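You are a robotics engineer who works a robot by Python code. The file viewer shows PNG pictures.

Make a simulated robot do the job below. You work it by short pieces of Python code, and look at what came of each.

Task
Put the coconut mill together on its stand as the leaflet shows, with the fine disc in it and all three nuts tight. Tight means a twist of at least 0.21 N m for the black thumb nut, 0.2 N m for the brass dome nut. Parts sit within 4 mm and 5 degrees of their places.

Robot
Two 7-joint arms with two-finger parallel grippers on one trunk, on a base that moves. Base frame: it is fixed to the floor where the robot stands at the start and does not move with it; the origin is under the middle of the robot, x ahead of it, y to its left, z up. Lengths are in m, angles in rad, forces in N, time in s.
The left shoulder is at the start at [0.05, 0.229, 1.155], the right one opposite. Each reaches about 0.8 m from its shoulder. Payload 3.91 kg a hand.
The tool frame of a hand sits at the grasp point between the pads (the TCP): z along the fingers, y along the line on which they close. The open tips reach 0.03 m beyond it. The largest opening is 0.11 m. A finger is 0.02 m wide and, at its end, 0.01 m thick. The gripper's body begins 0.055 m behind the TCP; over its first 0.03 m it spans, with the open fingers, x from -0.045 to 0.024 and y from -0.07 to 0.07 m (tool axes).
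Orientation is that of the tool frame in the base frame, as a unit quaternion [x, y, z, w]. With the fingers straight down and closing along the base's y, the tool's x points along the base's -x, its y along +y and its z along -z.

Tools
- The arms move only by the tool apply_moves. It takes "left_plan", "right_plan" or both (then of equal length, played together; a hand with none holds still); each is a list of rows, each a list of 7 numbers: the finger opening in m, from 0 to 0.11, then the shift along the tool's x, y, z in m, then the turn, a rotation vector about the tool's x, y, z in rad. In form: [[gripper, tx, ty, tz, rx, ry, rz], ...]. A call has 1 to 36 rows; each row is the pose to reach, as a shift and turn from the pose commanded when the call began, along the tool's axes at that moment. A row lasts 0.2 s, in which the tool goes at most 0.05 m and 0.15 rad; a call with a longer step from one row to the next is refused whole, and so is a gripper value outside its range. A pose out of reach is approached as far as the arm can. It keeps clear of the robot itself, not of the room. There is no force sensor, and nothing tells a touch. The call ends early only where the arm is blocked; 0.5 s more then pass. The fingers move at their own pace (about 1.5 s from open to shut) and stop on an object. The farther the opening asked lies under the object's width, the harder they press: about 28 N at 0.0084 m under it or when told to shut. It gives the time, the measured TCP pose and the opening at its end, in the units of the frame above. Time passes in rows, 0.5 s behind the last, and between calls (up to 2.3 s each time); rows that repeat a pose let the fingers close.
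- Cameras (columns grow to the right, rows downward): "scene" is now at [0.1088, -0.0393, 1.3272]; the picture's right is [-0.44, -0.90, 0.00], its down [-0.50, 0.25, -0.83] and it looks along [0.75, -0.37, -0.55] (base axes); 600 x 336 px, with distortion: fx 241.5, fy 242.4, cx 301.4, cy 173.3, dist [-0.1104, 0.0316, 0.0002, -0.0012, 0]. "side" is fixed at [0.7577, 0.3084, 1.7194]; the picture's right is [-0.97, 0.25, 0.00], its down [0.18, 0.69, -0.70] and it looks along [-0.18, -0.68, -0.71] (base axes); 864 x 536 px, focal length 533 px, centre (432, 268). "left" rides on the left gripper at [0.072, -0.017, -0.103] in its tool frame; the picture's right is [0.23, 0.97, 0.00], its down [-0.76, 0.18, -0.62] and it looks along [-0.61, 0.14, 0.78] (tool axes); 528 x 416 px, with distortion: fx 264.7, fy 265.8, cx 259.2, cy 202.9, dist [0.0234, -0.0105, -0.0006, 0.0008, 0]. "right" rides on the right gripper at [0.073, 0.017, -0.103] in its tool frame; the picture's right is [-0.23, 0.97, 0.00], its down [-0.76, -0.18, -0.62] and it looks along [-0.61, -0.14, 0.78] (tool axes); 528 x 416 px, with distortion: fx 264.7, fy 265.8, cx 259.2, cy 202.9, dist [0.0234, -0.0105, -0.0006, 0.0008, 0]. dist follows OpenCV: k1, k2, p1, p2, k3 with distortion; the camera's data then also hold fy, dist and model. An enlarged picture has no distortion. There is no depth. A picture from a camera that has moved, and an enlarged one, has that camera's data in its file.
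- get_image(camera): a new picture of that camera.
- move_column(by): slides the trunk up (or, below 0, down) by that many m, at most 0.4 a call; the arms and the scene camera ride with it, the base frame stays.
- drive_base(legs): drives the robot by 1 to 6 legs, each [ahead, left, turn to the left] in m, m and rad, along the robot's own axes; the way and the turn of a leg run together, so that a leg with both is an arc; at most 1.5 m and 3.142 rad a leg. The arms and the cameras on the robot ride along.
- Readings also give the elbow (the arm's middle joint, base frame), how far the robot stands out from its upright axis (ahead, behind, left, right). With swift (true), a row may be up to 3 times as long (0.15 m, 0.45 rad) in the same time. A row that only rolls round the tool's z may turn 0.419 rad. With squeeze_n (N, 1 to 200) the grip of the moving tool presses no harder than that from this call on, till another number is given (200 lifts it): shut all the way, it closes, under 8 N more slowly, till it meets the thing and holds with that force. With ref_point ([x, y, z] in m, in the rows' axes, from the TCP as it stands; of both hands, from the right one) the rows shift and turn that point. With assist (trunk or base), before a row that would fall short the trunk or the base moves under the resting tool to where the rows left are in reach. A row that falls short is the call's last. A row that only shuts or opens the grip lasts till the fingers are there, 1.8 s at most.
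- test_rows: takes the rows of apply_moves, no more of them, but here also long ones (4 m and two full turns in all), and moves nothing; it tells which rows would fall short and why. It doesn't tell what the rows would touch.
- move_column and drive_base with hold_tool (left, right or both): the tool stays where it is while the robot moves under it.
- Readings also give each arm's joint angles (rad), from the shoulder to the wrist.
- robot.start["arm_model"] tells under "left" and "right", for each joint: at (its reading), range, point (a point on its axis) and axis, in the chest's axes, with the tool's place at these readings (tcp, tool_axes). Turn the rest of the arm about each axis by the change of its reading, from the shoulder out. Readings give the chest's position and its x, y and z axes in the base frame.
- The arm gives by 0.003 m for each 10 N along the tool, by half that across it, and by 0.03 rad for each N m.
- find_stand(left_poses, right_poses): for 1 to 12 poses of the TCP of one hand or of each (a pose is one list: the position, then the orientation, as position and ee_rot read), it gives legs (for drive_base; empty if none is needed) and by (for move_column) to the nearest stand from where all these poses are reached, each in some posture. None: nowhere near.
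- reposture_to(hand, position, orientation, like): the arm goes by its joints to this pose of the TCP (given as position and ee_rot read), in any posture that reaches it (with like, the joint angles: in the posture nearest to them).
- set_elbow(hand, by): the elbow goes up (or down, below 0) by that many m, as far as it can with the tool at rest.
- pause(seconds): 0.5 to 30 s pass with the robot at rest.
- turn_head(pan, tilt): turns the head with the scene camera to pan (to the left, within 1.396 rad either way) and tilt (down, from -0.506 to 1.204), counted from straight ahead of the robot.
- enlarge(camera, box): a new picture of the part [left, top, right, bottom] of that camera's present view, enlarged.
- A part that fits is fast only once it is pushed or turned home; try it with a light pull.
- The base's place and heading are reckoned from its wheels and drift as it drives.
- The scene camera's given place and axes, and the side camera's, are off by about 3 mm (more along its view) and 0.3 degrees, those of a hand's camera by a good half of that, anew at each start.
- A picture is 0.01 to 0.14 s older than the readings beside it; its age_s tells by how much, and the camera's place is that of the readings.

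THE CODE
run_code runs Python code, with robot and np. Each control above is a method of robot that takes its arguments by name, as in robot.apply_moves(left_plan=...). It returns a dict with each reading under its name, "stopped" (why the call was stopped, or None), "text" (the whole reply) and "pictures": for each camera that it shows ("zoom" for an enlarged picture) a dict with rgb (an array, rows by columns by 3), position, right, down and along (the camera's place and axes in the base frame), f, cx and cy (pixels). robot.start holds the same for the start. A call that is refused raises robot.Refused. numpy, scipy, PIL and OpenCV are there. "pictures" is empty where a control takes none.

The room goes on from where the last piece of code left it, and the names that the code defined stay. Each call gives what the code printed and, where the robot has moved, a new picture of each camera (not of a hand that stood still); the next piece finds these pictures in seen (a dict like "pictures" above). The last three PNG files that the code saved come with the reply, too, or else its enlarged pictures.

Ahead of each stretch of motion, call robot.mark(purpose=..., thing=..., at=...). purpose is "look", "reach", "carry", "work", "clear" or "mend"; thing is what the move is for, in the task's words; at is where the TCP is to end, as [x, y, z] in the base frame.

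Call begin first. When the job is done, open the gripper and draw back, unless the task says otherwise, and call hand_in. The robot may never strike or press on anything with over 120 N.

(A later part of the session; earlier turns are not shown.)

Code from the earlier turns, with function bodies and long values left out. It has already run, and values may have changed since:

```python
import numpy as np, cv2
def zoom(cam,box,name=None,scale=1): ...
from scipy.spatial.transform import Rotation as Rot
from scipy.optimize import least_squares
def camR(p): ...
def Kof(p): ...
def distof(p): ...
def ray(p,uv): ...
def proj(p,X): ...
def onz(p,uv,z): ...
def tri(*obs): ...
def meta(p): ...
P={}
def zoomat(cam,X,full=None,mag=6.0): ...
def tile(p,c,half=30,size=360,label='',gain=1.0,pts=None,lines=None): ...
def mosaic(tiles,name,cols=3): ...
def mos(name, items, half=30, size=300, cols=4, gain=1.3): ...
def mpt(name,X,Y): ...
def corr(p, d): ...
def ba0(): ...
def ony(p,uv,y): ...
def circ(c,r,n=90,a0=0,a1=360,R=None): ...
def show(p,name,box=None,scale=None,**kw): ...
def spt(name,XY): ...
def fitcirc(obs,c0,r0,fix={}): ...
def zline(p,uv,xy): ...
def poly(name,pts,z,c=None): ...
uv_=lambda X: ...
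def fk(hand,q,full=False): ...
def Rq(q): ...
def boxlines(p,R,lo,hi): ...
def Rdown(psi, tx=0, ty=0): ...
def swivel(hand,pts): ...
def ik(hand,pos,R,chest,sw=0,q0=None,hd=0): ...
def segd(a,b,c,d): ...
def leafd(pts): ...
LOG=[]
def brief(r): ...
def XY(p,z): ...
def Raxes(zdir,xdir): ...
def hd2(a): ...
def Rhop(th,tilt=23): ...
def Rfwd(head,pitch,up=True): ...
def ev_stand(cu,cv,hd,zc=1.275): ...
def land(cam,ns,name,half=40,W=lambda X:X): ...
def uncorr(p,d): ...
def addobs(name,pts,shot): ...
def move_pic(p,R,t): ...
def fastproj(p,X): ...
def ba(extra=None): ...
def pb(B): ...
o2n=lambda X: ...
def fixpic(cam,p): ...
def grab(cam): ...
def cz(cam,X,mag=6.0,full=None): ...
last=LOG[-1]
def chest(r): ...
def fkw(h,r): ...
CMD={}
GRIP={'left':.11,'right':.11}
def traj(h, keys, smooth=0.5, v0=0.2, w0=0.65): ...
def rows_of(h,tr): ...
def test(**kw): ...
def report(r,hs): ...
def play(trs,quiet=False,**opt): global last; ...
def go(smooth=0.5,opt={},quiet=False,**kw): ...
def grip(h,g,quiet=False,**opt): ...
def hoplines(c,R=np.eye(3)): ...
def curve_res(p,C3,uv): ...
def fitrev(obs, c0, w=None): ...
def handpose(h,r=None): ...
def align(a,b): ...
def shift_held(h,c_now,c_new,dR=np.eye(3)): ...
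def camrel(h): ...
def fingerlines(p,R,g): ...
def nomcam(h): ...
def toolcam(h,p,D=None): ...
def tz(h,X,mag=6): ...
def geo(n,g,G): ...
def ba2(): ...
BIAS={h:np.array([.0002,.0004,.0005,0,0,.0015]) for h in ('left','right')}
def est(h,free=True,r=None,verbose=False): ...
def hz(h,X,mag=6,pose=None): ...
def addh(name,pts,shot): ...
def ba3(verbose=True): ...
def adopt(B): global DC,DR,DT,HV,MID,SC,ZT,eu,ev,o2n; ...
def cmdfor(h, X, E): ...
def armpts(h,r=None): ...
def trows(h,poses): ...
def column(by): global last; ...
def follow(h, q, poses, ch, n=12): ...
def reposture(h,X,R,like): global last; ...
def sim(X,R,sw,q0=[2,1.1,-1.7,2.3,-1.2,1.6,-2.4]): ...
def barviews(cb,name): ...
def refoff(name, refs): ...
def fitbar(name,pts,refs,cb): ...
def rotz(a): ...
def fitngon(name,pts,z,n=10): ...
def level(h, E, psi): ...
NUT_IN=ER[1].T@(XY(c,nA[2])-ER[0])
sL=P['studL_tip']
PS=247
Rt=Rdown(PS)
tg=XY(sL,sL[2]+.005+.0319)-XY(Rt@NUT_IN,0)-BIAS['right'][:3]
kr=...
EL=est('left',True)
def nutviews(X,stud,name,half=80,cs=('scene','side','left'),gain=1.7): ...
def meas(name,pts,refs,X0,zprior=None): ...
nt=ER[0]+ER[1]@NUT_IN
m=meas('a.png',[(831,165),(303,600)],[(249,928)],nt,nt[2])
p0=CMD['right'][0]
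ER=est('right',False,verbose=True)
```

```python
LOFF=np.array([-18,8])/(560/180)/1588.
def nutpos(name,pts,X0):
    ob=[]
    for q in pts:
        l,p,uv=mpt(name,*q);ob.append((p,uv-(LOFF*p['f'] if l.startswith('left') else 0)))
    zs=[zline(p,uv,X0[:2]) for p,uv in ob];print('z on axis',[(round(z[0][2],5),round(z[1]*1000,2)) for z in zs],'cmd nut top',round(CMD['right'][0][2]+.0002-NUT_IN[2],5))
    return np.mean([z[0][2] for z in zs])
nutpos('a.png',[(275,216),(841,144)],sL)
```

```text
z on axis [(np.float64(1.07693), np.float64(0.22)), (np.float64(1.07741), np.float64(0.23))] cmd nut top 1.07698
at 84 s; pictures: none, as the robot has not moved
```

```python
def stroke(h,ang,dz,g,ref=(0,0,0),step=.40,pre=0.0,tail=0,quiet=False,**opt):
    # roll about the tool's z by ang (+ = clockwise from above), advancing pre at once and dz along the turn
    global last
    n=max(1,int(np.ceil(abs(ang)/step)));w=np.ones(n+1);w[0]=w[-1]=.5
    f=np.cumsum(w)/w.sum() if n>2 else np.arange(1,n+1)/n
    rows=[[float(g),0.,0.,float(pre*min(1,(i+1)/3)+dz*x),0.,0.,float(ang*x)] for i,x in enumerate(f)]
    rows+=[rows[-1]]*tail
    kw=dict(opt)
    if np.any(ref): kw['ref_point']=[float(x) for x in ref]
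    r=robot.apply_moves(**{h+'_plan':rows},**kw);last=r;LOG.append(r)
    p,R=CMD[h];R2=R@rotz(ang);ref=np.array(ref,float)
    CMD[h]=[p+R@(ref+[0,0,rows[-1][3]])-R2@ref,R2];GRIP[h]=g
    if r['stopped']: print('STOPPED',r['text'])
    if not quiet or r['stopped']: report(r,[h])
    if r['stopped']: raise RuntimeError('stopped')
    return r
robot.mark(purpose='work',thing='black thumb nut',at=CMD['right'][0].tolist())
print(robot.test_rows(right_plan=[[0,0,0,.0002*i,0,0,.38*i] for i in range(1,16)])['text'])
stroke('right',np.radians(324),.001,0.0,ref=(NUT_IN[0],NUT_IN[1],0),pre=.0022)
ER=est('right',False,verbose=True)
nutviews(sL+[0,0,.003],'studL_tip','a.png',cs=('side','left','scene'),half=90)
z=tz('right',NUT_IN);show(z,'b.png',grid=False,gain=1.8)
```

```text
every row is in reach
right t 87.7 pos [ 0.6508 -0.3769  1.0907] read-cmd mm [ 0.6 -0.1  0.2] fk-cmd [ 0.3 -0.2 -2.4] rot mrad [4.1 1.9 1.3] fkrot [3.7 1.  1.9] 
   grip 0.0265 q [ 2.363  0.019 -2.416  1.887 -0.742  0.775  2.478] elbow [ 0.5427 -0.574   1.4808] chest [ 0.2664 -0.3519  1.2712]
[[ 0.6 -0.1  0.2  4.1  1.9  1.3]
 [ 0.3 -0.2 -2.4  3.7  1.   1.9]
 [ 0.2  0.3  0.3  5.3  0.1  3.3]]
at 88 s; pictures: scene, right, side, a.png, b.png
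```

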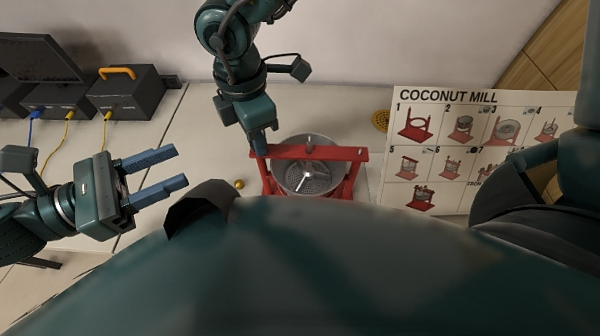

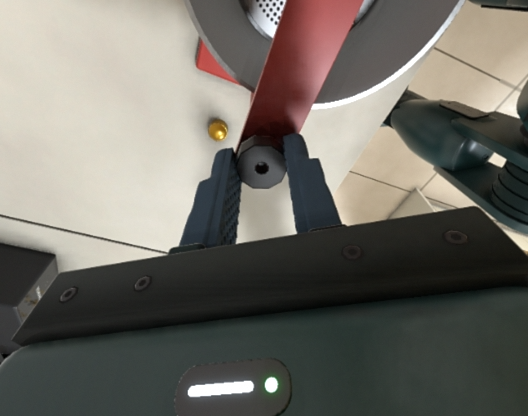

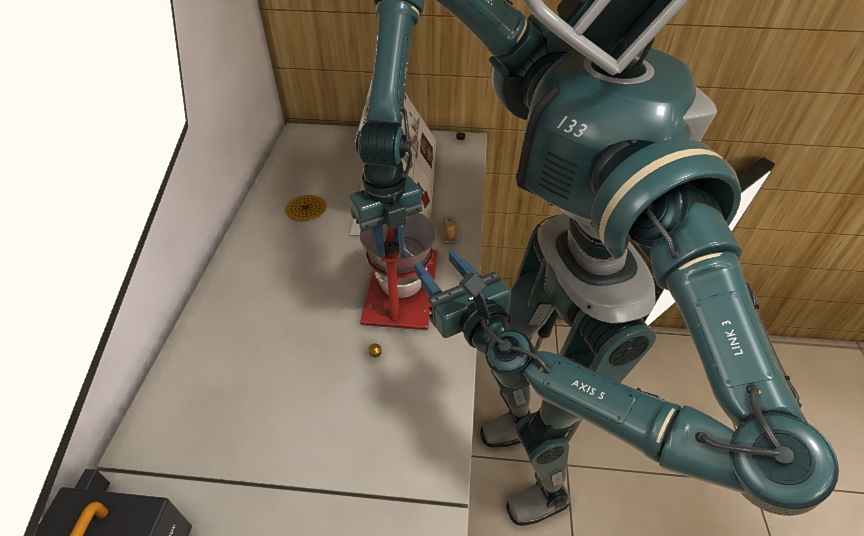

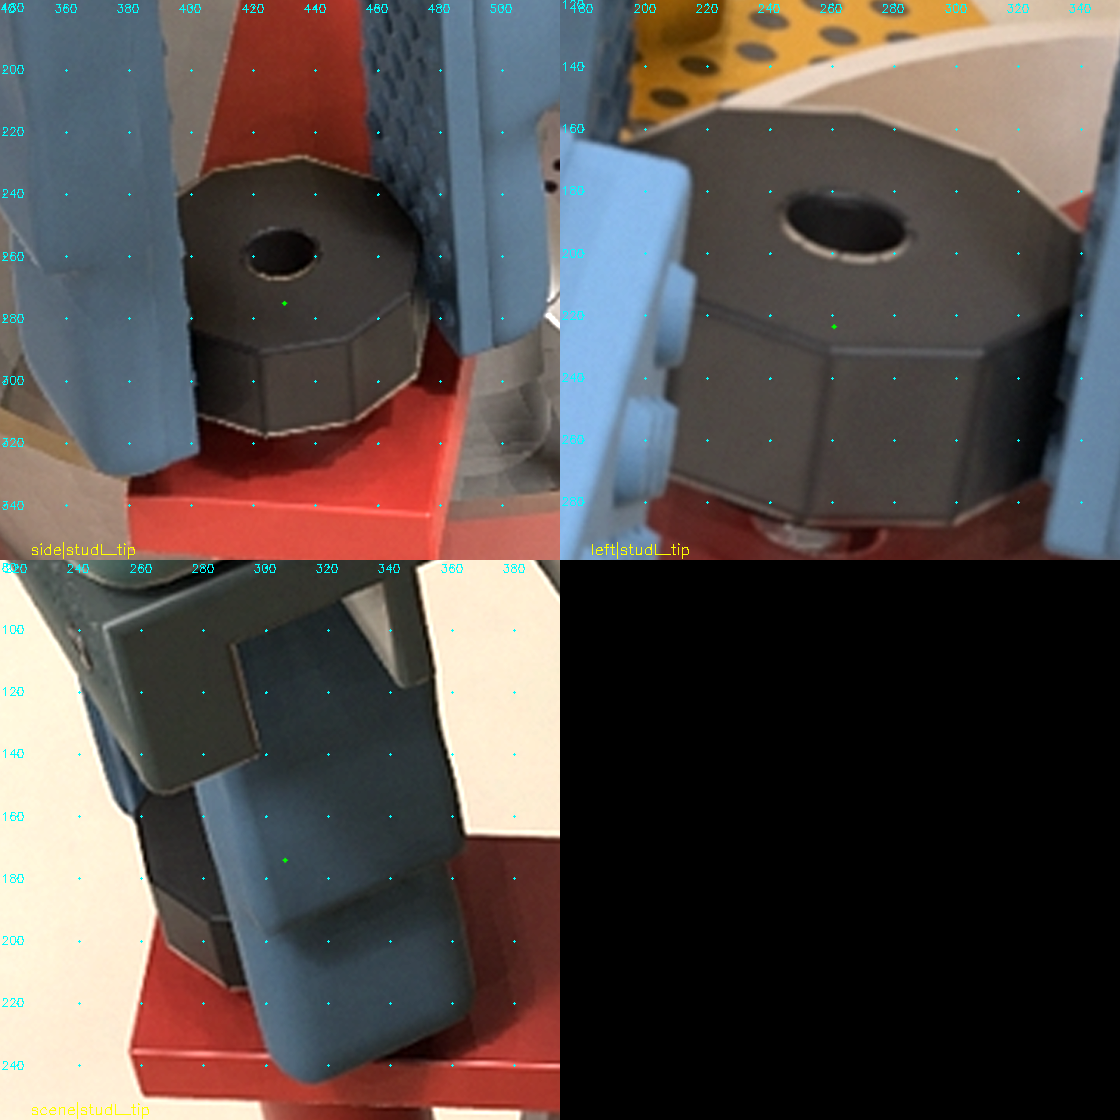

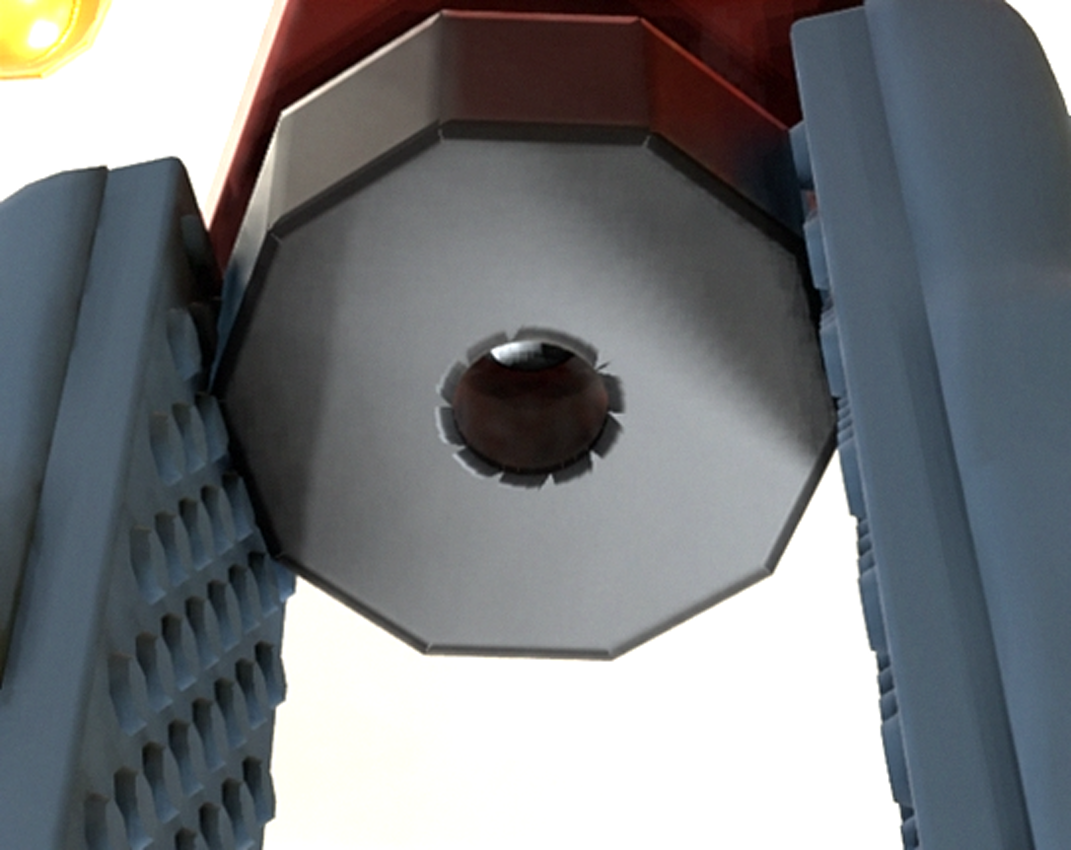

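```python
nutpos('a.png',[(281,253),(845,226)],sL)
p,uv=spt('b.png',(530,405));d=ray(p,uv);print('nut in tool (same height assumed)',p['position']+d*(NUT_IN[2]-p['position'][2])/d[2])
```

```text
z on axis [(np.float64(1.07206), np.float64(0.08)), (np.float64(1.07253), np.float64(0.68))] cmd nut top 1.07378
nut in tool (same height assumed) [0.0012 0.0003 0.0169]
at 88 s; pictures: none, as the robot has not moved
```

```python
def rewind(h,ang,dz,gopen,ref=(0,0,0),step=.41,quiet=False,**opt):
    # open, roll back by ang, close: one call
    global last
    n=int(np.ceil(abs(ang)/step));w=np.ones(n+1);w[0]=w[-1]=.5;f=np.cumsum(w)/w.sum()
    rows=[[float(gopen),0,0,0,0,0,0]]+[[float(gopen),0.,0.,float(dz*x),0.,0.,float(-ang*x)] for x in f]
    rows+=[rows[-1],[0.]+rows[-1][1:]]
    kw=dict(opt)
    if np.any(ref): kw['ref_point']=[float(x) for x in ref]
    r=robot.apply_moves(**{h+'_plan':rows},**kw);last=r;LOG.append(r)
    p,R=CMD[h];R2=R@rotz(-ang);ref=np.array(ref,float)
    CMD[h]=[p+R@(ref+[0,0,dz])-R2@ref,R2];GRIP[h]=0.
    if r['stopped']: print('STOPPED',r['text'])
    if not quiet or r['stopped']: report(r,[h])
    if r['stopped']: raise RuntimeError('stopped')
REF=(NUT_IN[0],NUT_IN[1],0)
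rewind('right',np.radians(326),.0014,.037,REF)
stroke('right',np.radians(144),.0012,0.0,ref=REF)
ER=est('right',False,verbose=True)
nutviews(sL+[0,0,.0],'studL_tip','a.png',cs=('side','left','scene'),half=90)
z=tz('right',NUT_IN);show(z,'b.png',grid=False,gain=1.8)
```

```text
right t 92.1 pos [ 0.65   -0.3768  1.0895] read-cmd mm [-0.4  0.2  0.4] fk-cmd [-0.6  0.4 -0. ] rot mrad [ 2.8 -0.5  6.7] fkrot [2.6 0.  4. ] 
   grip 0.027 q [ 1.826  0.351 -1.824  1.888 -1.389  1.342 -2.861] elbow [ 0.6071 -0.667   1.3418] chest [ 0.2659 -0.3513  1.2726]
right t 94.3 pos [ 0.6509 -0.3755  1.0888] read-cmd mm [1.1 2.2 0.9] fk-cmd [-0.6  1.7  1.3] rot mrad [ 7.2 -0.5  2. ] fkrot [8.3 1.8 1.8] 
   grip 0.0266 q [ 1.972  0.3   -1.988  1.887 -1.271  1.183 -0.384] elbow [ 0.5962 -0.6539  1.3832] chest [ 0.2653 -0.352   1.2745]
[[ 1.1  2.2  0.9  7.2 -0.5  2. ]
 [-0.6  1.7  1.3  8.3  1.8  1.8]
 [-1.3  1.6  3.5  7.5  0.3  4. ]]
at 94 s; pictures: scene, right, side, a.png, b.png
```

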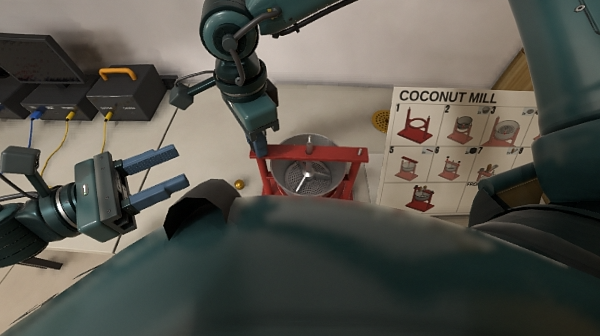

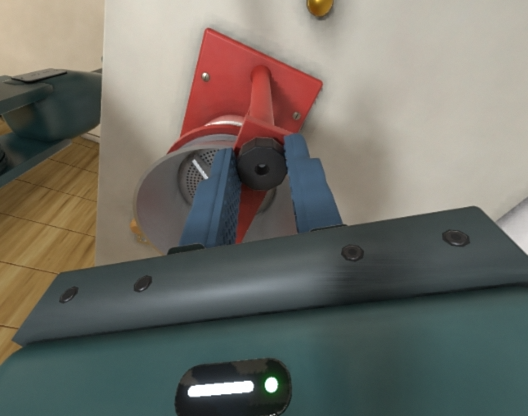

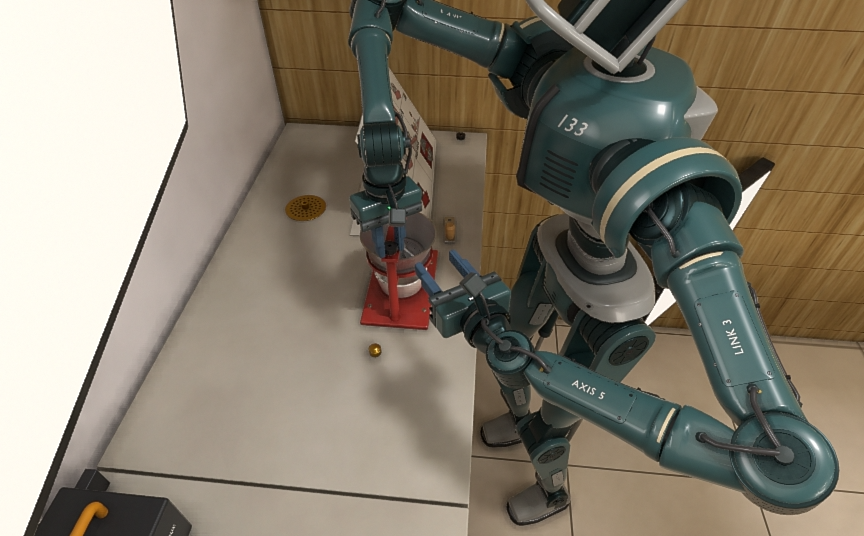

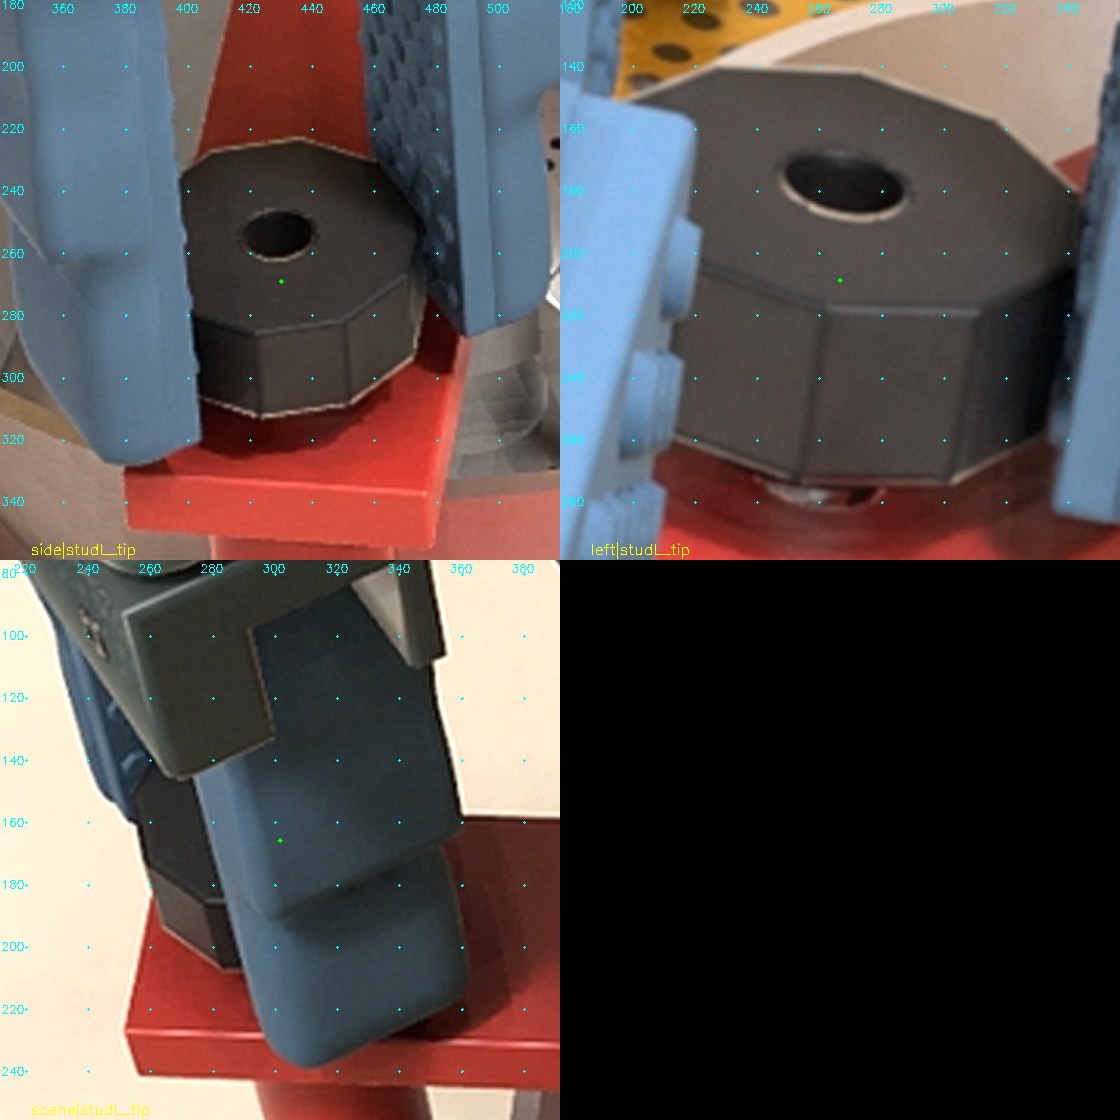

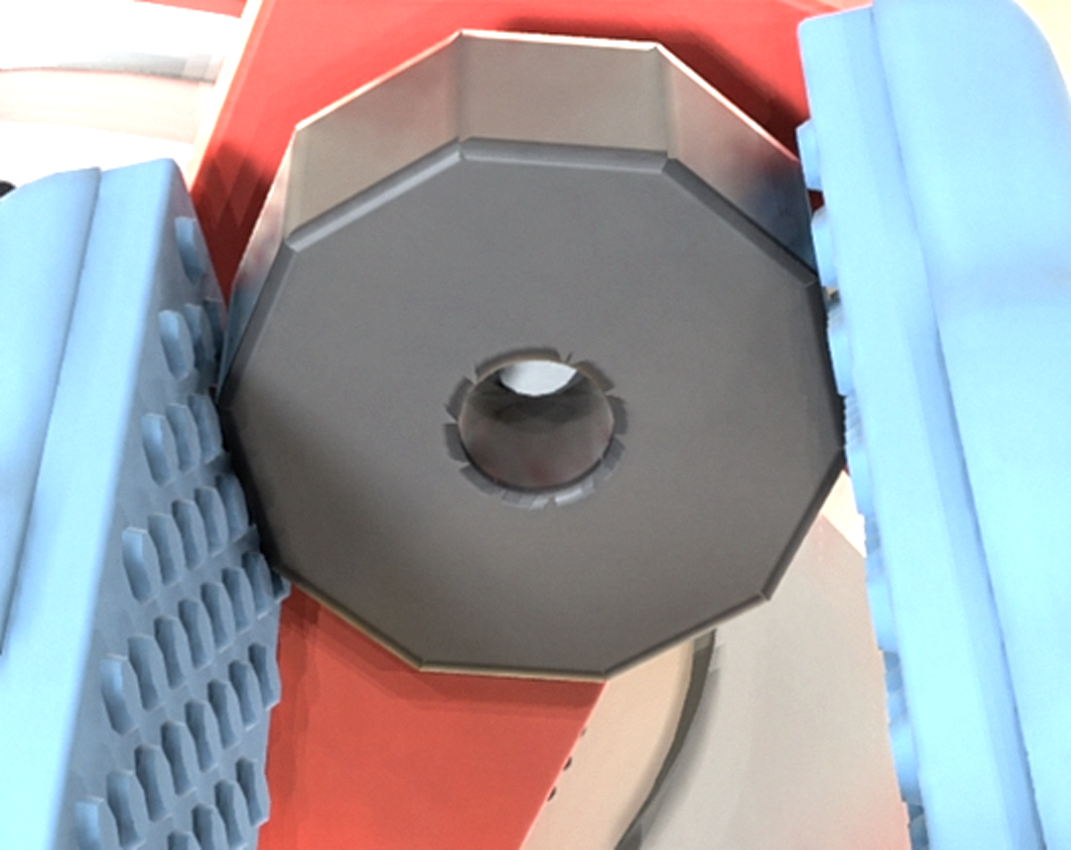

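```python
nutpos('a.png',[(278,235),(843,185)],sL)
stroke('right',np.radians(180),-.0002,0.0,ref=REF)
for i in range(2):
    rewind('right',np.radians(324),0.,.037,REF)
    stroke('right',np.radians(324),.0009,0.0,ref=REF)
ER=est('right',False,verbose=True)
nutviews(sL+[0,0,.0],'studL_tip','a.png',cs=('side','left'),half=90)
z=tz('right',NUT_IN);show(z,'b.png',grid=False,gain=1.8)
```

```text
z on axis [(np.float64(1.07156), np.float64(0.06)), (np.float64(1.07211), np.float64(0.3))] cmd nut top 1.07118
right t 96.6 pos [ 0.6509 -0.3772  1.088 ] read-cmd mm [ 0.7 -0.4 -0.1] fk-cmd [-1.   0.4  0.6] rot mrad [ 0.4 -2.8 -0.8] fkrot [-1.4 -3.2 -2.3] 
   grip 0.0266 q [ 2.33   0.049 -2.381  1.887 -0.817  0.808  2.503] elbow [ 0.553  -0.5825  1.4765] chest [ 0.2647 -0.3511  1.2731]
right t 101.0 pos [ 0.6506 -0.3769  1.0877] read-cmd mm [ 0.2  0.1 -0.4] fk-cmd [ 0.7 -1.4  0.4] rot mrad [1.6 1.1 1.1] fkrot [2.5 2.1 1.3] 
   grip 0.0265 q [ 1.819  0.351 -1.817  1.883 -1.391  1.349 -2.861] elbow [ 0.606  -0.6662  1.3412] chest [ 0.2664 -0.3534  1.272 ]
right t 104.6 pos [ 0.6507 -0.3761  1.0877] read-cmd mm [0.5 0.7 0.5] fk-cmd [ 0.8 -2.   0.2] rot mrad [ 1.6 -1.2 -3.6] fkrot [ 1.3 -1.2 -3.7] 
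   grip 0.0265 q [ 2.313  0.066 -2.365  1.887 -0.845  0.822  2.522] elbow [ 0.5553 -0.5884  1.4712] chest [ 0.2665 -0.3534  1.2724]
right t 109.0 pos [ 0.6505 -0.3761  1.088 ] read-cmd mm [0.1 0.9 0.8] fk-cmd [ 0.2 -1.2  0.6] rot mrad [ 1.6  1.1 -0.5] fkrot [ 2.5  1.1 -0.6] 
   grip 0.0251 q [ 1.803  0.354 -1.803  1.885 -1.405  1.361 -2.854] elbow [ 0.6071 -0.6718  1.3367] chest [ 0.2663 -0.3533  1.2724]
right t 112.6 pos [ 0.6503 -0.3757  1.0872] read-cmd mm [0.1 1.1 0.9] fk-cmd [ 1.3 -1.7  0.9] rot mrad [ 1.6 -1.2 -3.6] fkrot [ 1.2 -1.3 -5.8] 
   grip 0.0248 q [ 2.304  0.073 -2.356  1.885 -0.86   0.831  2.534] elbow [ 0.559  -0.5869  1.4711] chest [ 0.2666 -0.3534  1.2724]
[[ 0.1  1.1  0.9  1.6 -1.2 -3.6]
 [ 1.3 -1.7  0.9  1.2 -1.3 -5.8]
 [-1.1  0.1  2.   0.4 -2.2 -3.8]]
at 113 s; pictures: scene, right, side, a.png, b.png
```

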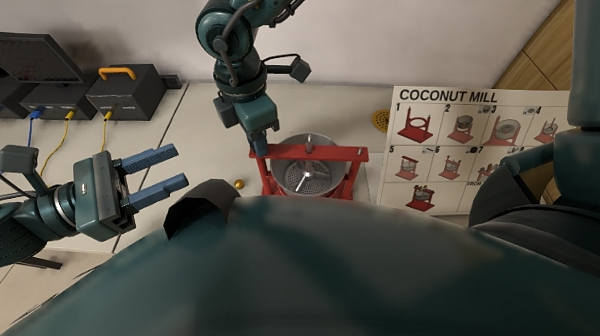

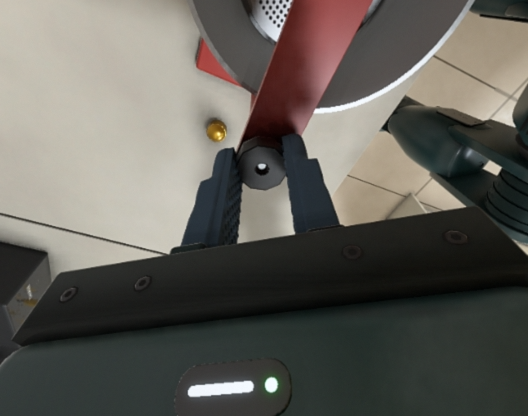

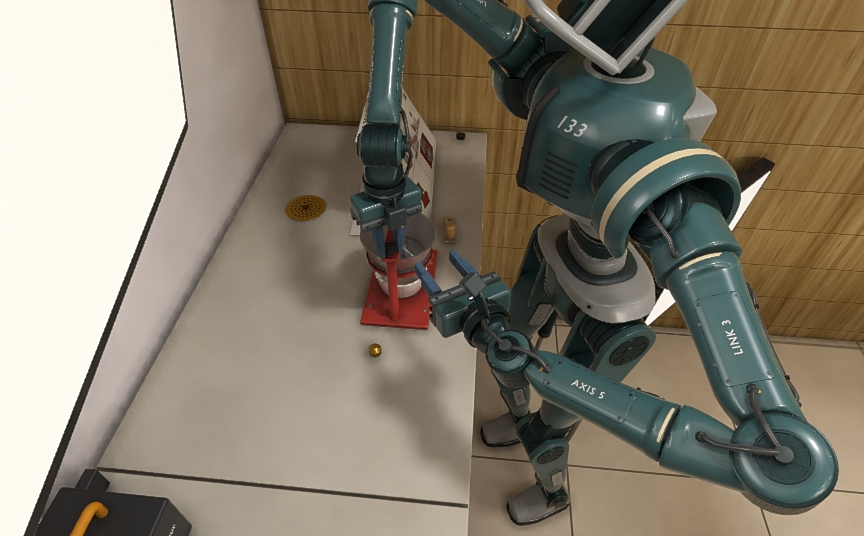

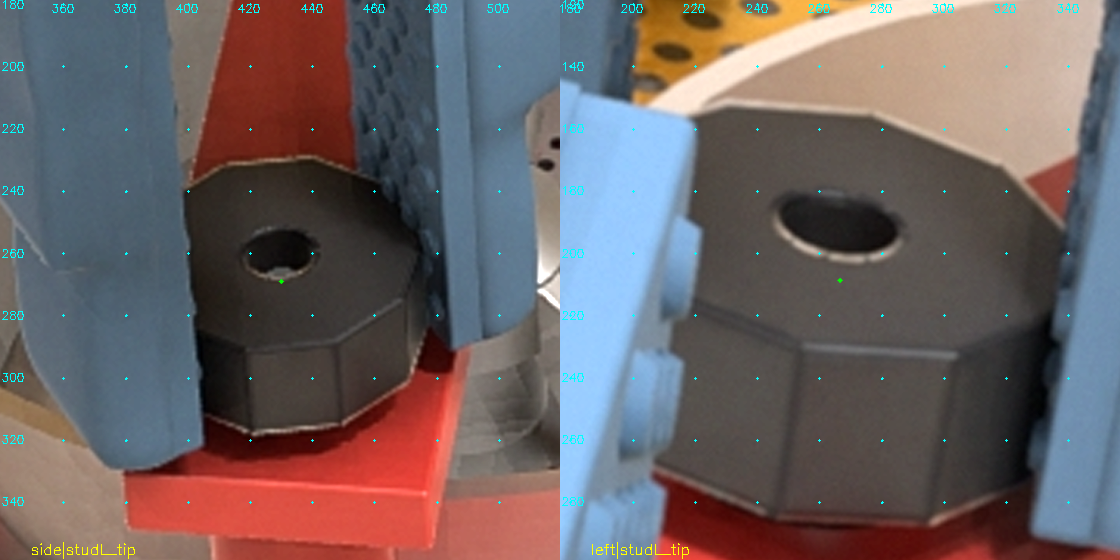

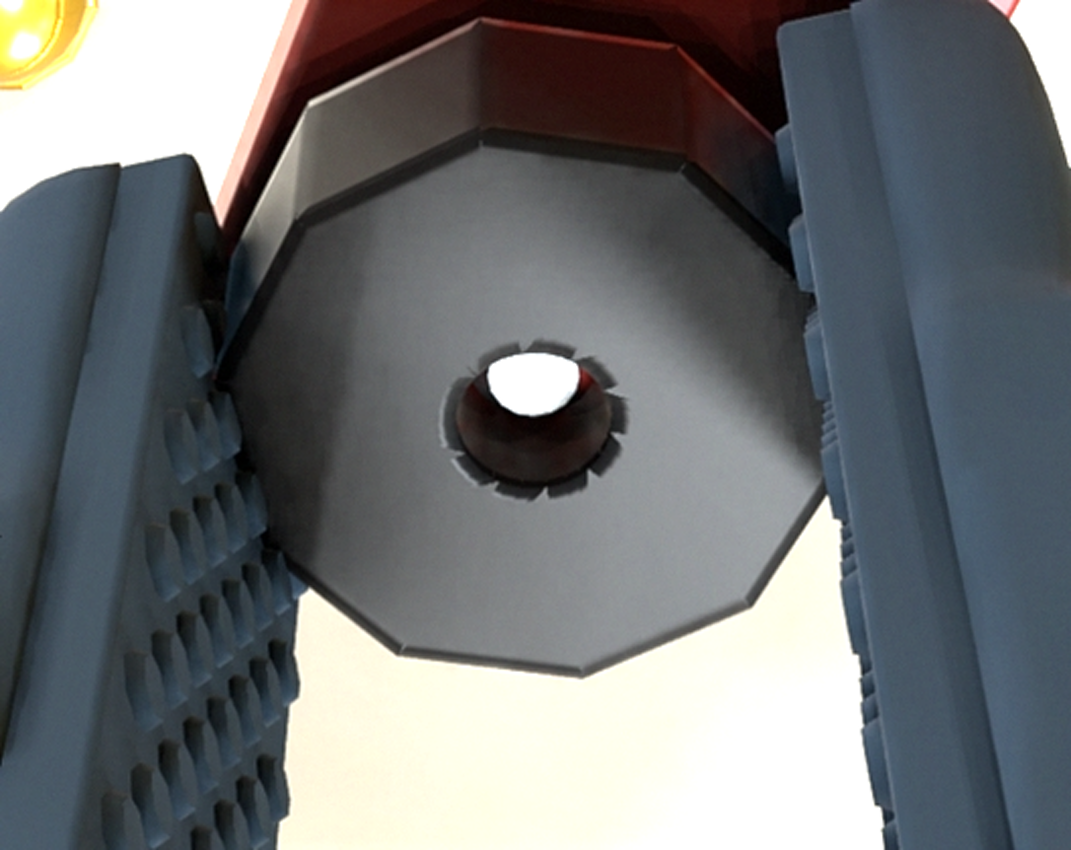

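```python
nutpos('a.png',[(279,254),(838,226)],sL)
rewind('right',np.radians(324),0.,.037,REF)
zb=tz('right',NUT_IN)
stroke('right',np.radians(324),.0008,0.0,ref=REF)
ER=est('right',False,verbose=True)
nutviews(sL+[0,0,.0],'studL_tip','a.png',cs=('side','left'),half=90)
z=tz('right',NUT_IN)
mos('b.png',[('before',zb,[264,208]),('after',z,[264,208])],half=190,size=560,cols=2,gain=1.8)
```

```text
z on axis [(np.float64(1.06906), np.float64(0.02)), (np.float64(1.06954), np.float64(0.37))] cmd nut top 1.06958
right t 116.9 pos [ 0.6501 -0.3755  1.087 ] read-cmd mm [-0.3  1.5  0.7] fk-cmd [-0.5  0.9  0.4] rot mrad [ 1.1 -1.6  1.1] fkrot [ 0.7 -0.1  1.8] 
   grip 0.0258 q [ 1.796  0.353 -1.805  1.885 -1.414  1.36  -2.854] elbow [ 0.6055 -0.6672  1.3407] chest [ 0.2654 -0.351   1.2743]
right t 120.5 pos [ 0.6498 -0.3774  1.0856] read-cmd mm [-0.4 -0.6  0.1] fk-cmd [-0.3 -0.3  0.3] rot mrad [-2.   4.  -2.4] fkrot [-1.8  4.4 -5.3] 
   grip 0.0252 q [ 2.285  0.086 -2.339  1.881 -0.883  0.852  2.548] elbow [ 0.5589 -0.5909  1.4633] chest [ 0.2653 -0.3519  1.2719]
[[-0.4 -0.6  0.1 -2.   4.  -2.4]
 [-0.3 -0.3  0.3 -1.8  4.4 -5.3]
 [ 0.4  1.3  2.5  0.5  3.2 -3.6]]
at 121 s; pictures: scene, side, a.png, b.png
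```

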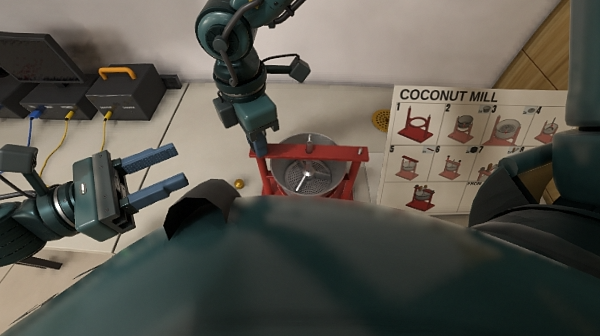

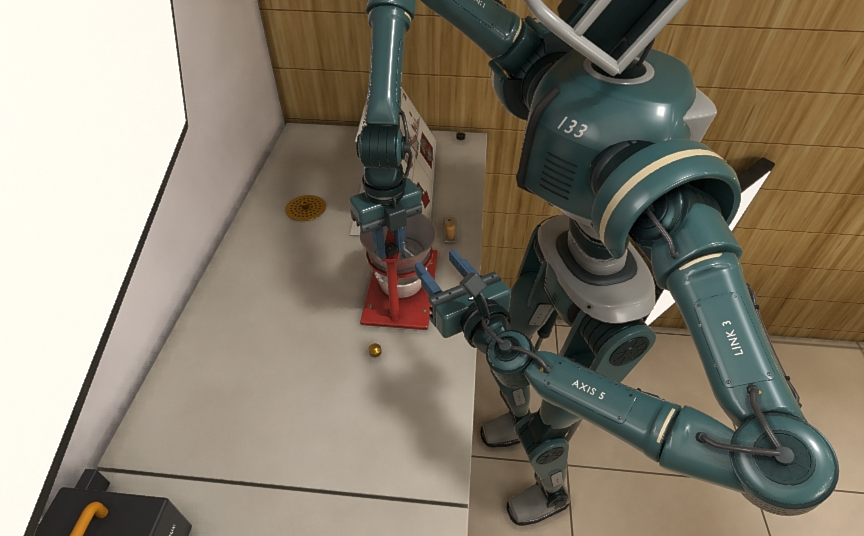

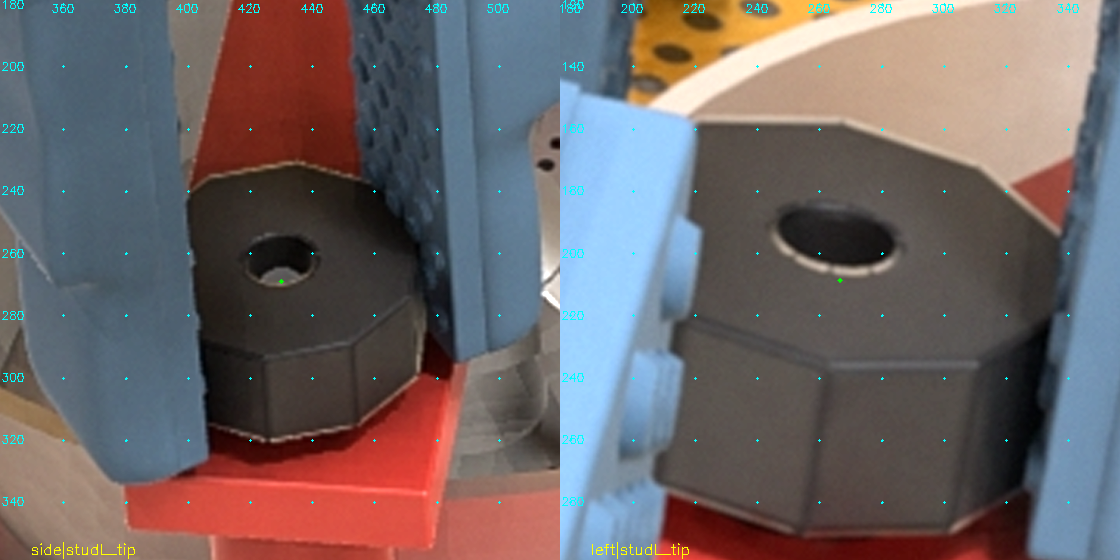

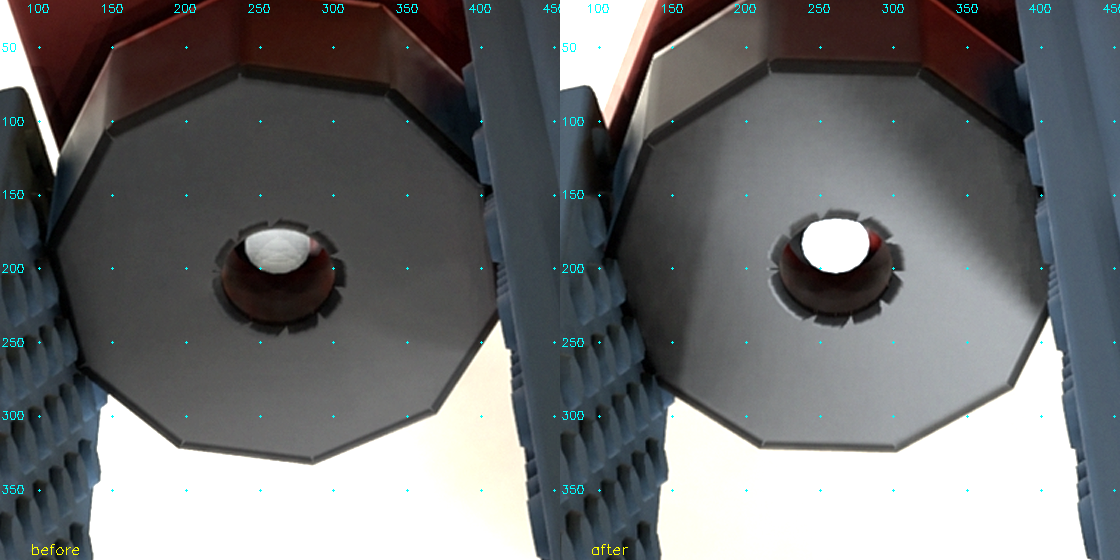

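```python
def lag(h):
    r=last;pc=grab(h);Rc=camR(pc).T@camR(nomcam(h));R0=CMD[h][1]
    v=[Rot.from_matrix(R@R0.T).as_rotvec()[2]*1000 for R in (Rq(r[h+'_ee_rot']),fkw(h,r)[1],Rc)];print('lag mrad',np.round(v,1),'mean',round(np.mean(v),1));return np.mean(v)
rewind('right',np.radians(322),0.,.037,REF)
views=[('0',tz('right',NUT_IN),[264,208])];lag('right')
tot=0
for a in (108,72,54):
    stroke('right',np.radians(a),.0001,0.0,ref=REF,step=.3);tot+=a
    views.append((str(tot),tz('right',NUT_IN),[264,208]))
    if lag('right')>9: break
mos('b.png',views,half=190,size=500,cols=2,gain=1.8)
nutviews(sL+[0,0,.0],'studL_tip','a.png',cs=('side','left'),half=90)
```

```text
right t 125.1 pos [ 0.6489 -0.3768  1.0857] read-cmd mm [-1.5  0.2  0.2] fk-cmd [-0.2 -0.8 -1.1] rot mrad [ 3.3  2.2 -1.7] fkrot [ 2.4  0.5 -1.2] 
   grip 0.0261 q [ 1.801  0.354 -1.81   1.887 -1.41   1.354 -2.817] elbow [ 0.6073 -0.6691  1.3353] chest [ 0.266  -0.3525  1.2718]
lag mrad [-1.7 -1.2 -0.6] mean -1.1
right t 127.1 pos [ 0.65   -0.3785  1.0854] read-cmd mm [-0.1 -0.8  0. ] fk-cmd [ 0.9  0.2 -1.1] rot mrad [ 1.2 -2.6  6.9] fkrot [ 0.8 -1.8  6.9] 
   grip 0.027 q [ 1.897  0.326 -1.913  1.887 -1.34   1.26  -0.958] elbow [ 0.602  -0.6601  1.3607] chest [ 0.2665 -0.3523  1.2718]
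lag mrad [6.9 6.9 9. ] mean 7.6
right t 128.6 pos [ 0.6495 -0.3785  1.0853] read-cmd mm [-0. -1.  0.] fk-cmd [ 1.2  0.2 -0.6] rot mrad [ 6.1  1.6 10. ] fkrot [ 3.7 -1.3  8.1] 
   grip 0.0255 q [ 1.991  0.29  -2.014  1.888 -1.26   1.162  0.269] elbow [ 0.5996 -0.6521  1.3897] chest [ 0.2665 -0.3523  1.2719]
lag mrad [10.   8.1  9.4] mean 9.1
at 129 s; pictures: scene, right, side, b.png, a.png
```

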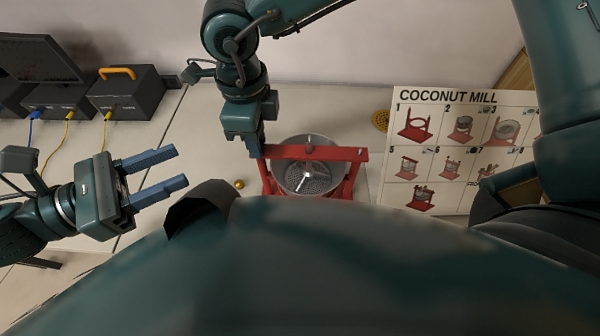

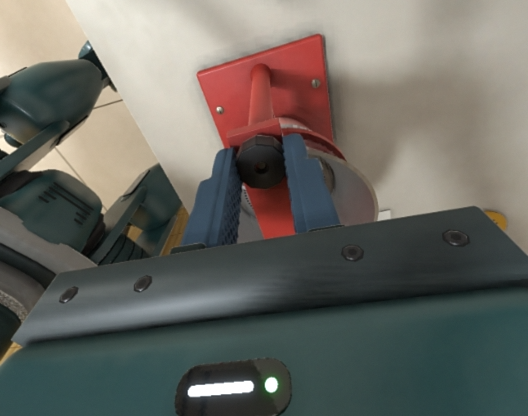

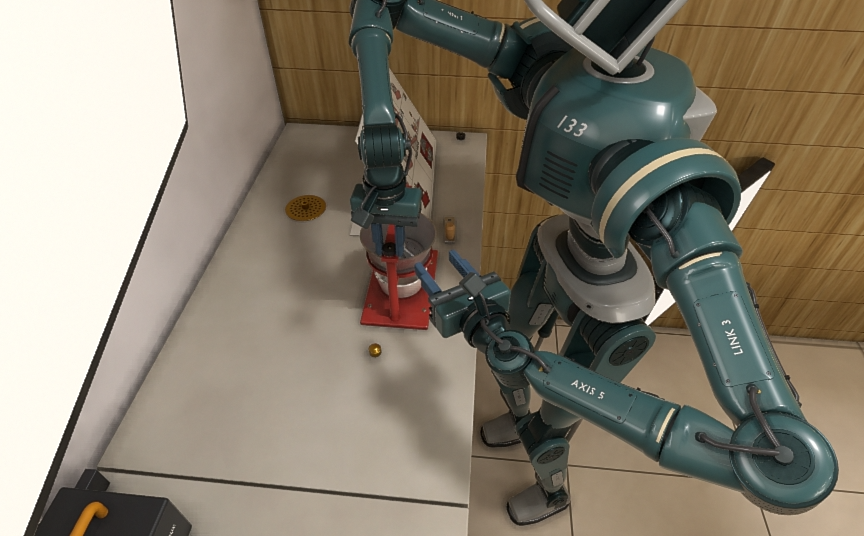

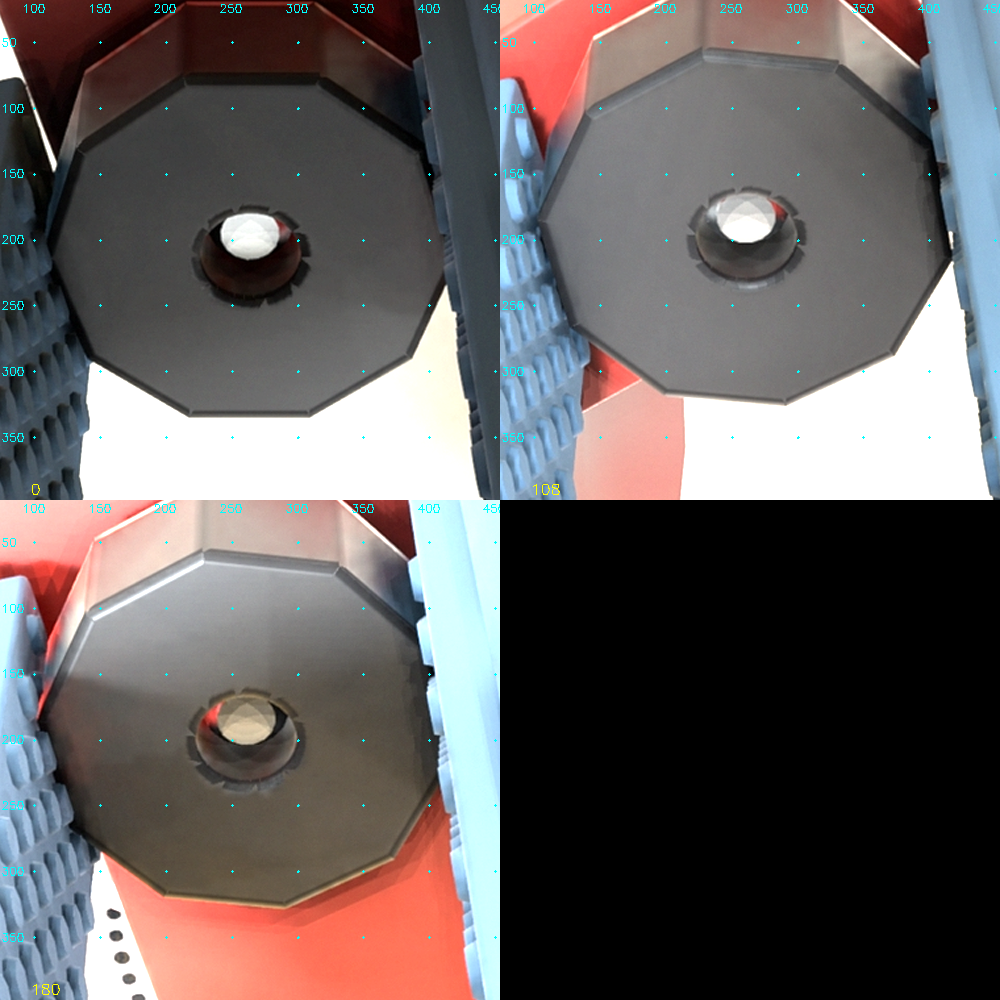

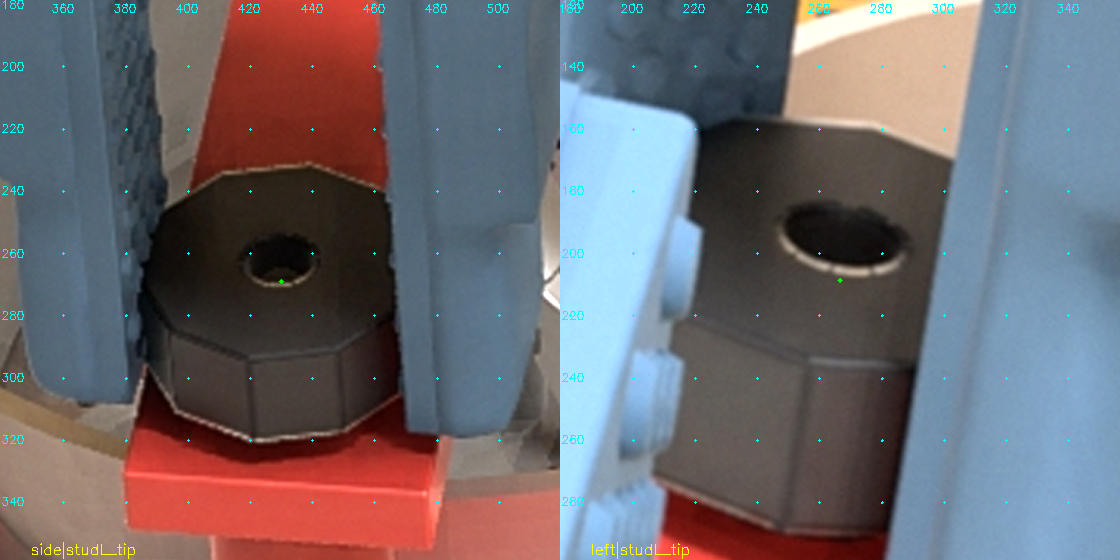

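```python
r0=robot.get_image(camera='right');print(r0['text'])
def patches(h):
    return [toolcam(h,zoom(h,b)) for b in ([10,20,98,89],[190,50,278,119],[280,50,368,119],[110,150,198,219],[430,130,518,199])]
lag('right');A=patches('right');q_a=np.array(last['right_joint angles'])
robot.mark(purpose='clear',thing='black thumb nut',at=(CMD['right'][0]+[0,0,.06]).tolist())
grip('right',.044);lag('right');B_=patches('right');print(np.array(last['right_joint angles'])-q_a)
def shift(a,b):
    ga,gb=[cv2.GaussianBlur(cv2.cvtColor(x['rgb'],cv2.COLOR_RGB2GRAY),(0,0),1.5) for x in (a,b)]
    pts=cv2.goodFeaturesToTrack(ga,25,.05,15)
    if pts is None: return np.zeros((0,2)),np.zeros((0,2))
    p2,st,err=cv2.calcOpticalFlowPyrLK(ga,gb,pts,None,winSize=(41,41),maxLevel=3);k=st.ravel()==1
    return pts[k,0],p2[k,0]
for a,b in zip(A,B_):
    u,v=shift(a,b);print(len(u),np.median(v-u,0) if len(u) else None,np.std(v-u,0) if len(u) else None)
mos('a.png',[(str(i),a,[264,208]) for i,a in enumerate(A)],half=200,size=300,cols=3)
nutviews(sL+[0,0,.0],'studL_tip','b.png',cs=('side','left','scene'),half=90)
```

```text
taken
lag mrad [10.   8.1  9.4] mean 9.1
right t 129.1 pos [ 0.6505 -0.3787  1.0843] read-cmd mm [ 1.  -1.2 -1. ] fk-cmd [ 0.5 -0.8 -1.2] rot mrad [ 5.5 -1.1 -0. ] fkrot [ 3.1 -0.4  0.9] 
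   grip 0.0443 q [ 1.991  0.291 -2.016  1.89  -1.26   1.161  0.276] elbow [ 0.5951 -0.6494  1.388 ] chest [ 0.2662 -0.3526  1.2719]
lag mrad [-0.   0.9  1. ] mean 0.6
[ 0.     0.001 -0.002  0.002  0.    -0.001  0.007]
10 [0.986 7.118] [1.3855 2.089 ]
2 [-1.6859 -9.0829] [1.1709 4.938 ]
5 [ -0.0759 -10.5822] [7.3042 3.3965]
21 [5.7425 2.6223] [31.0227 48.8044]
0 None None
at 129 s; pictures: scene, right, side, a.png, b.png
```

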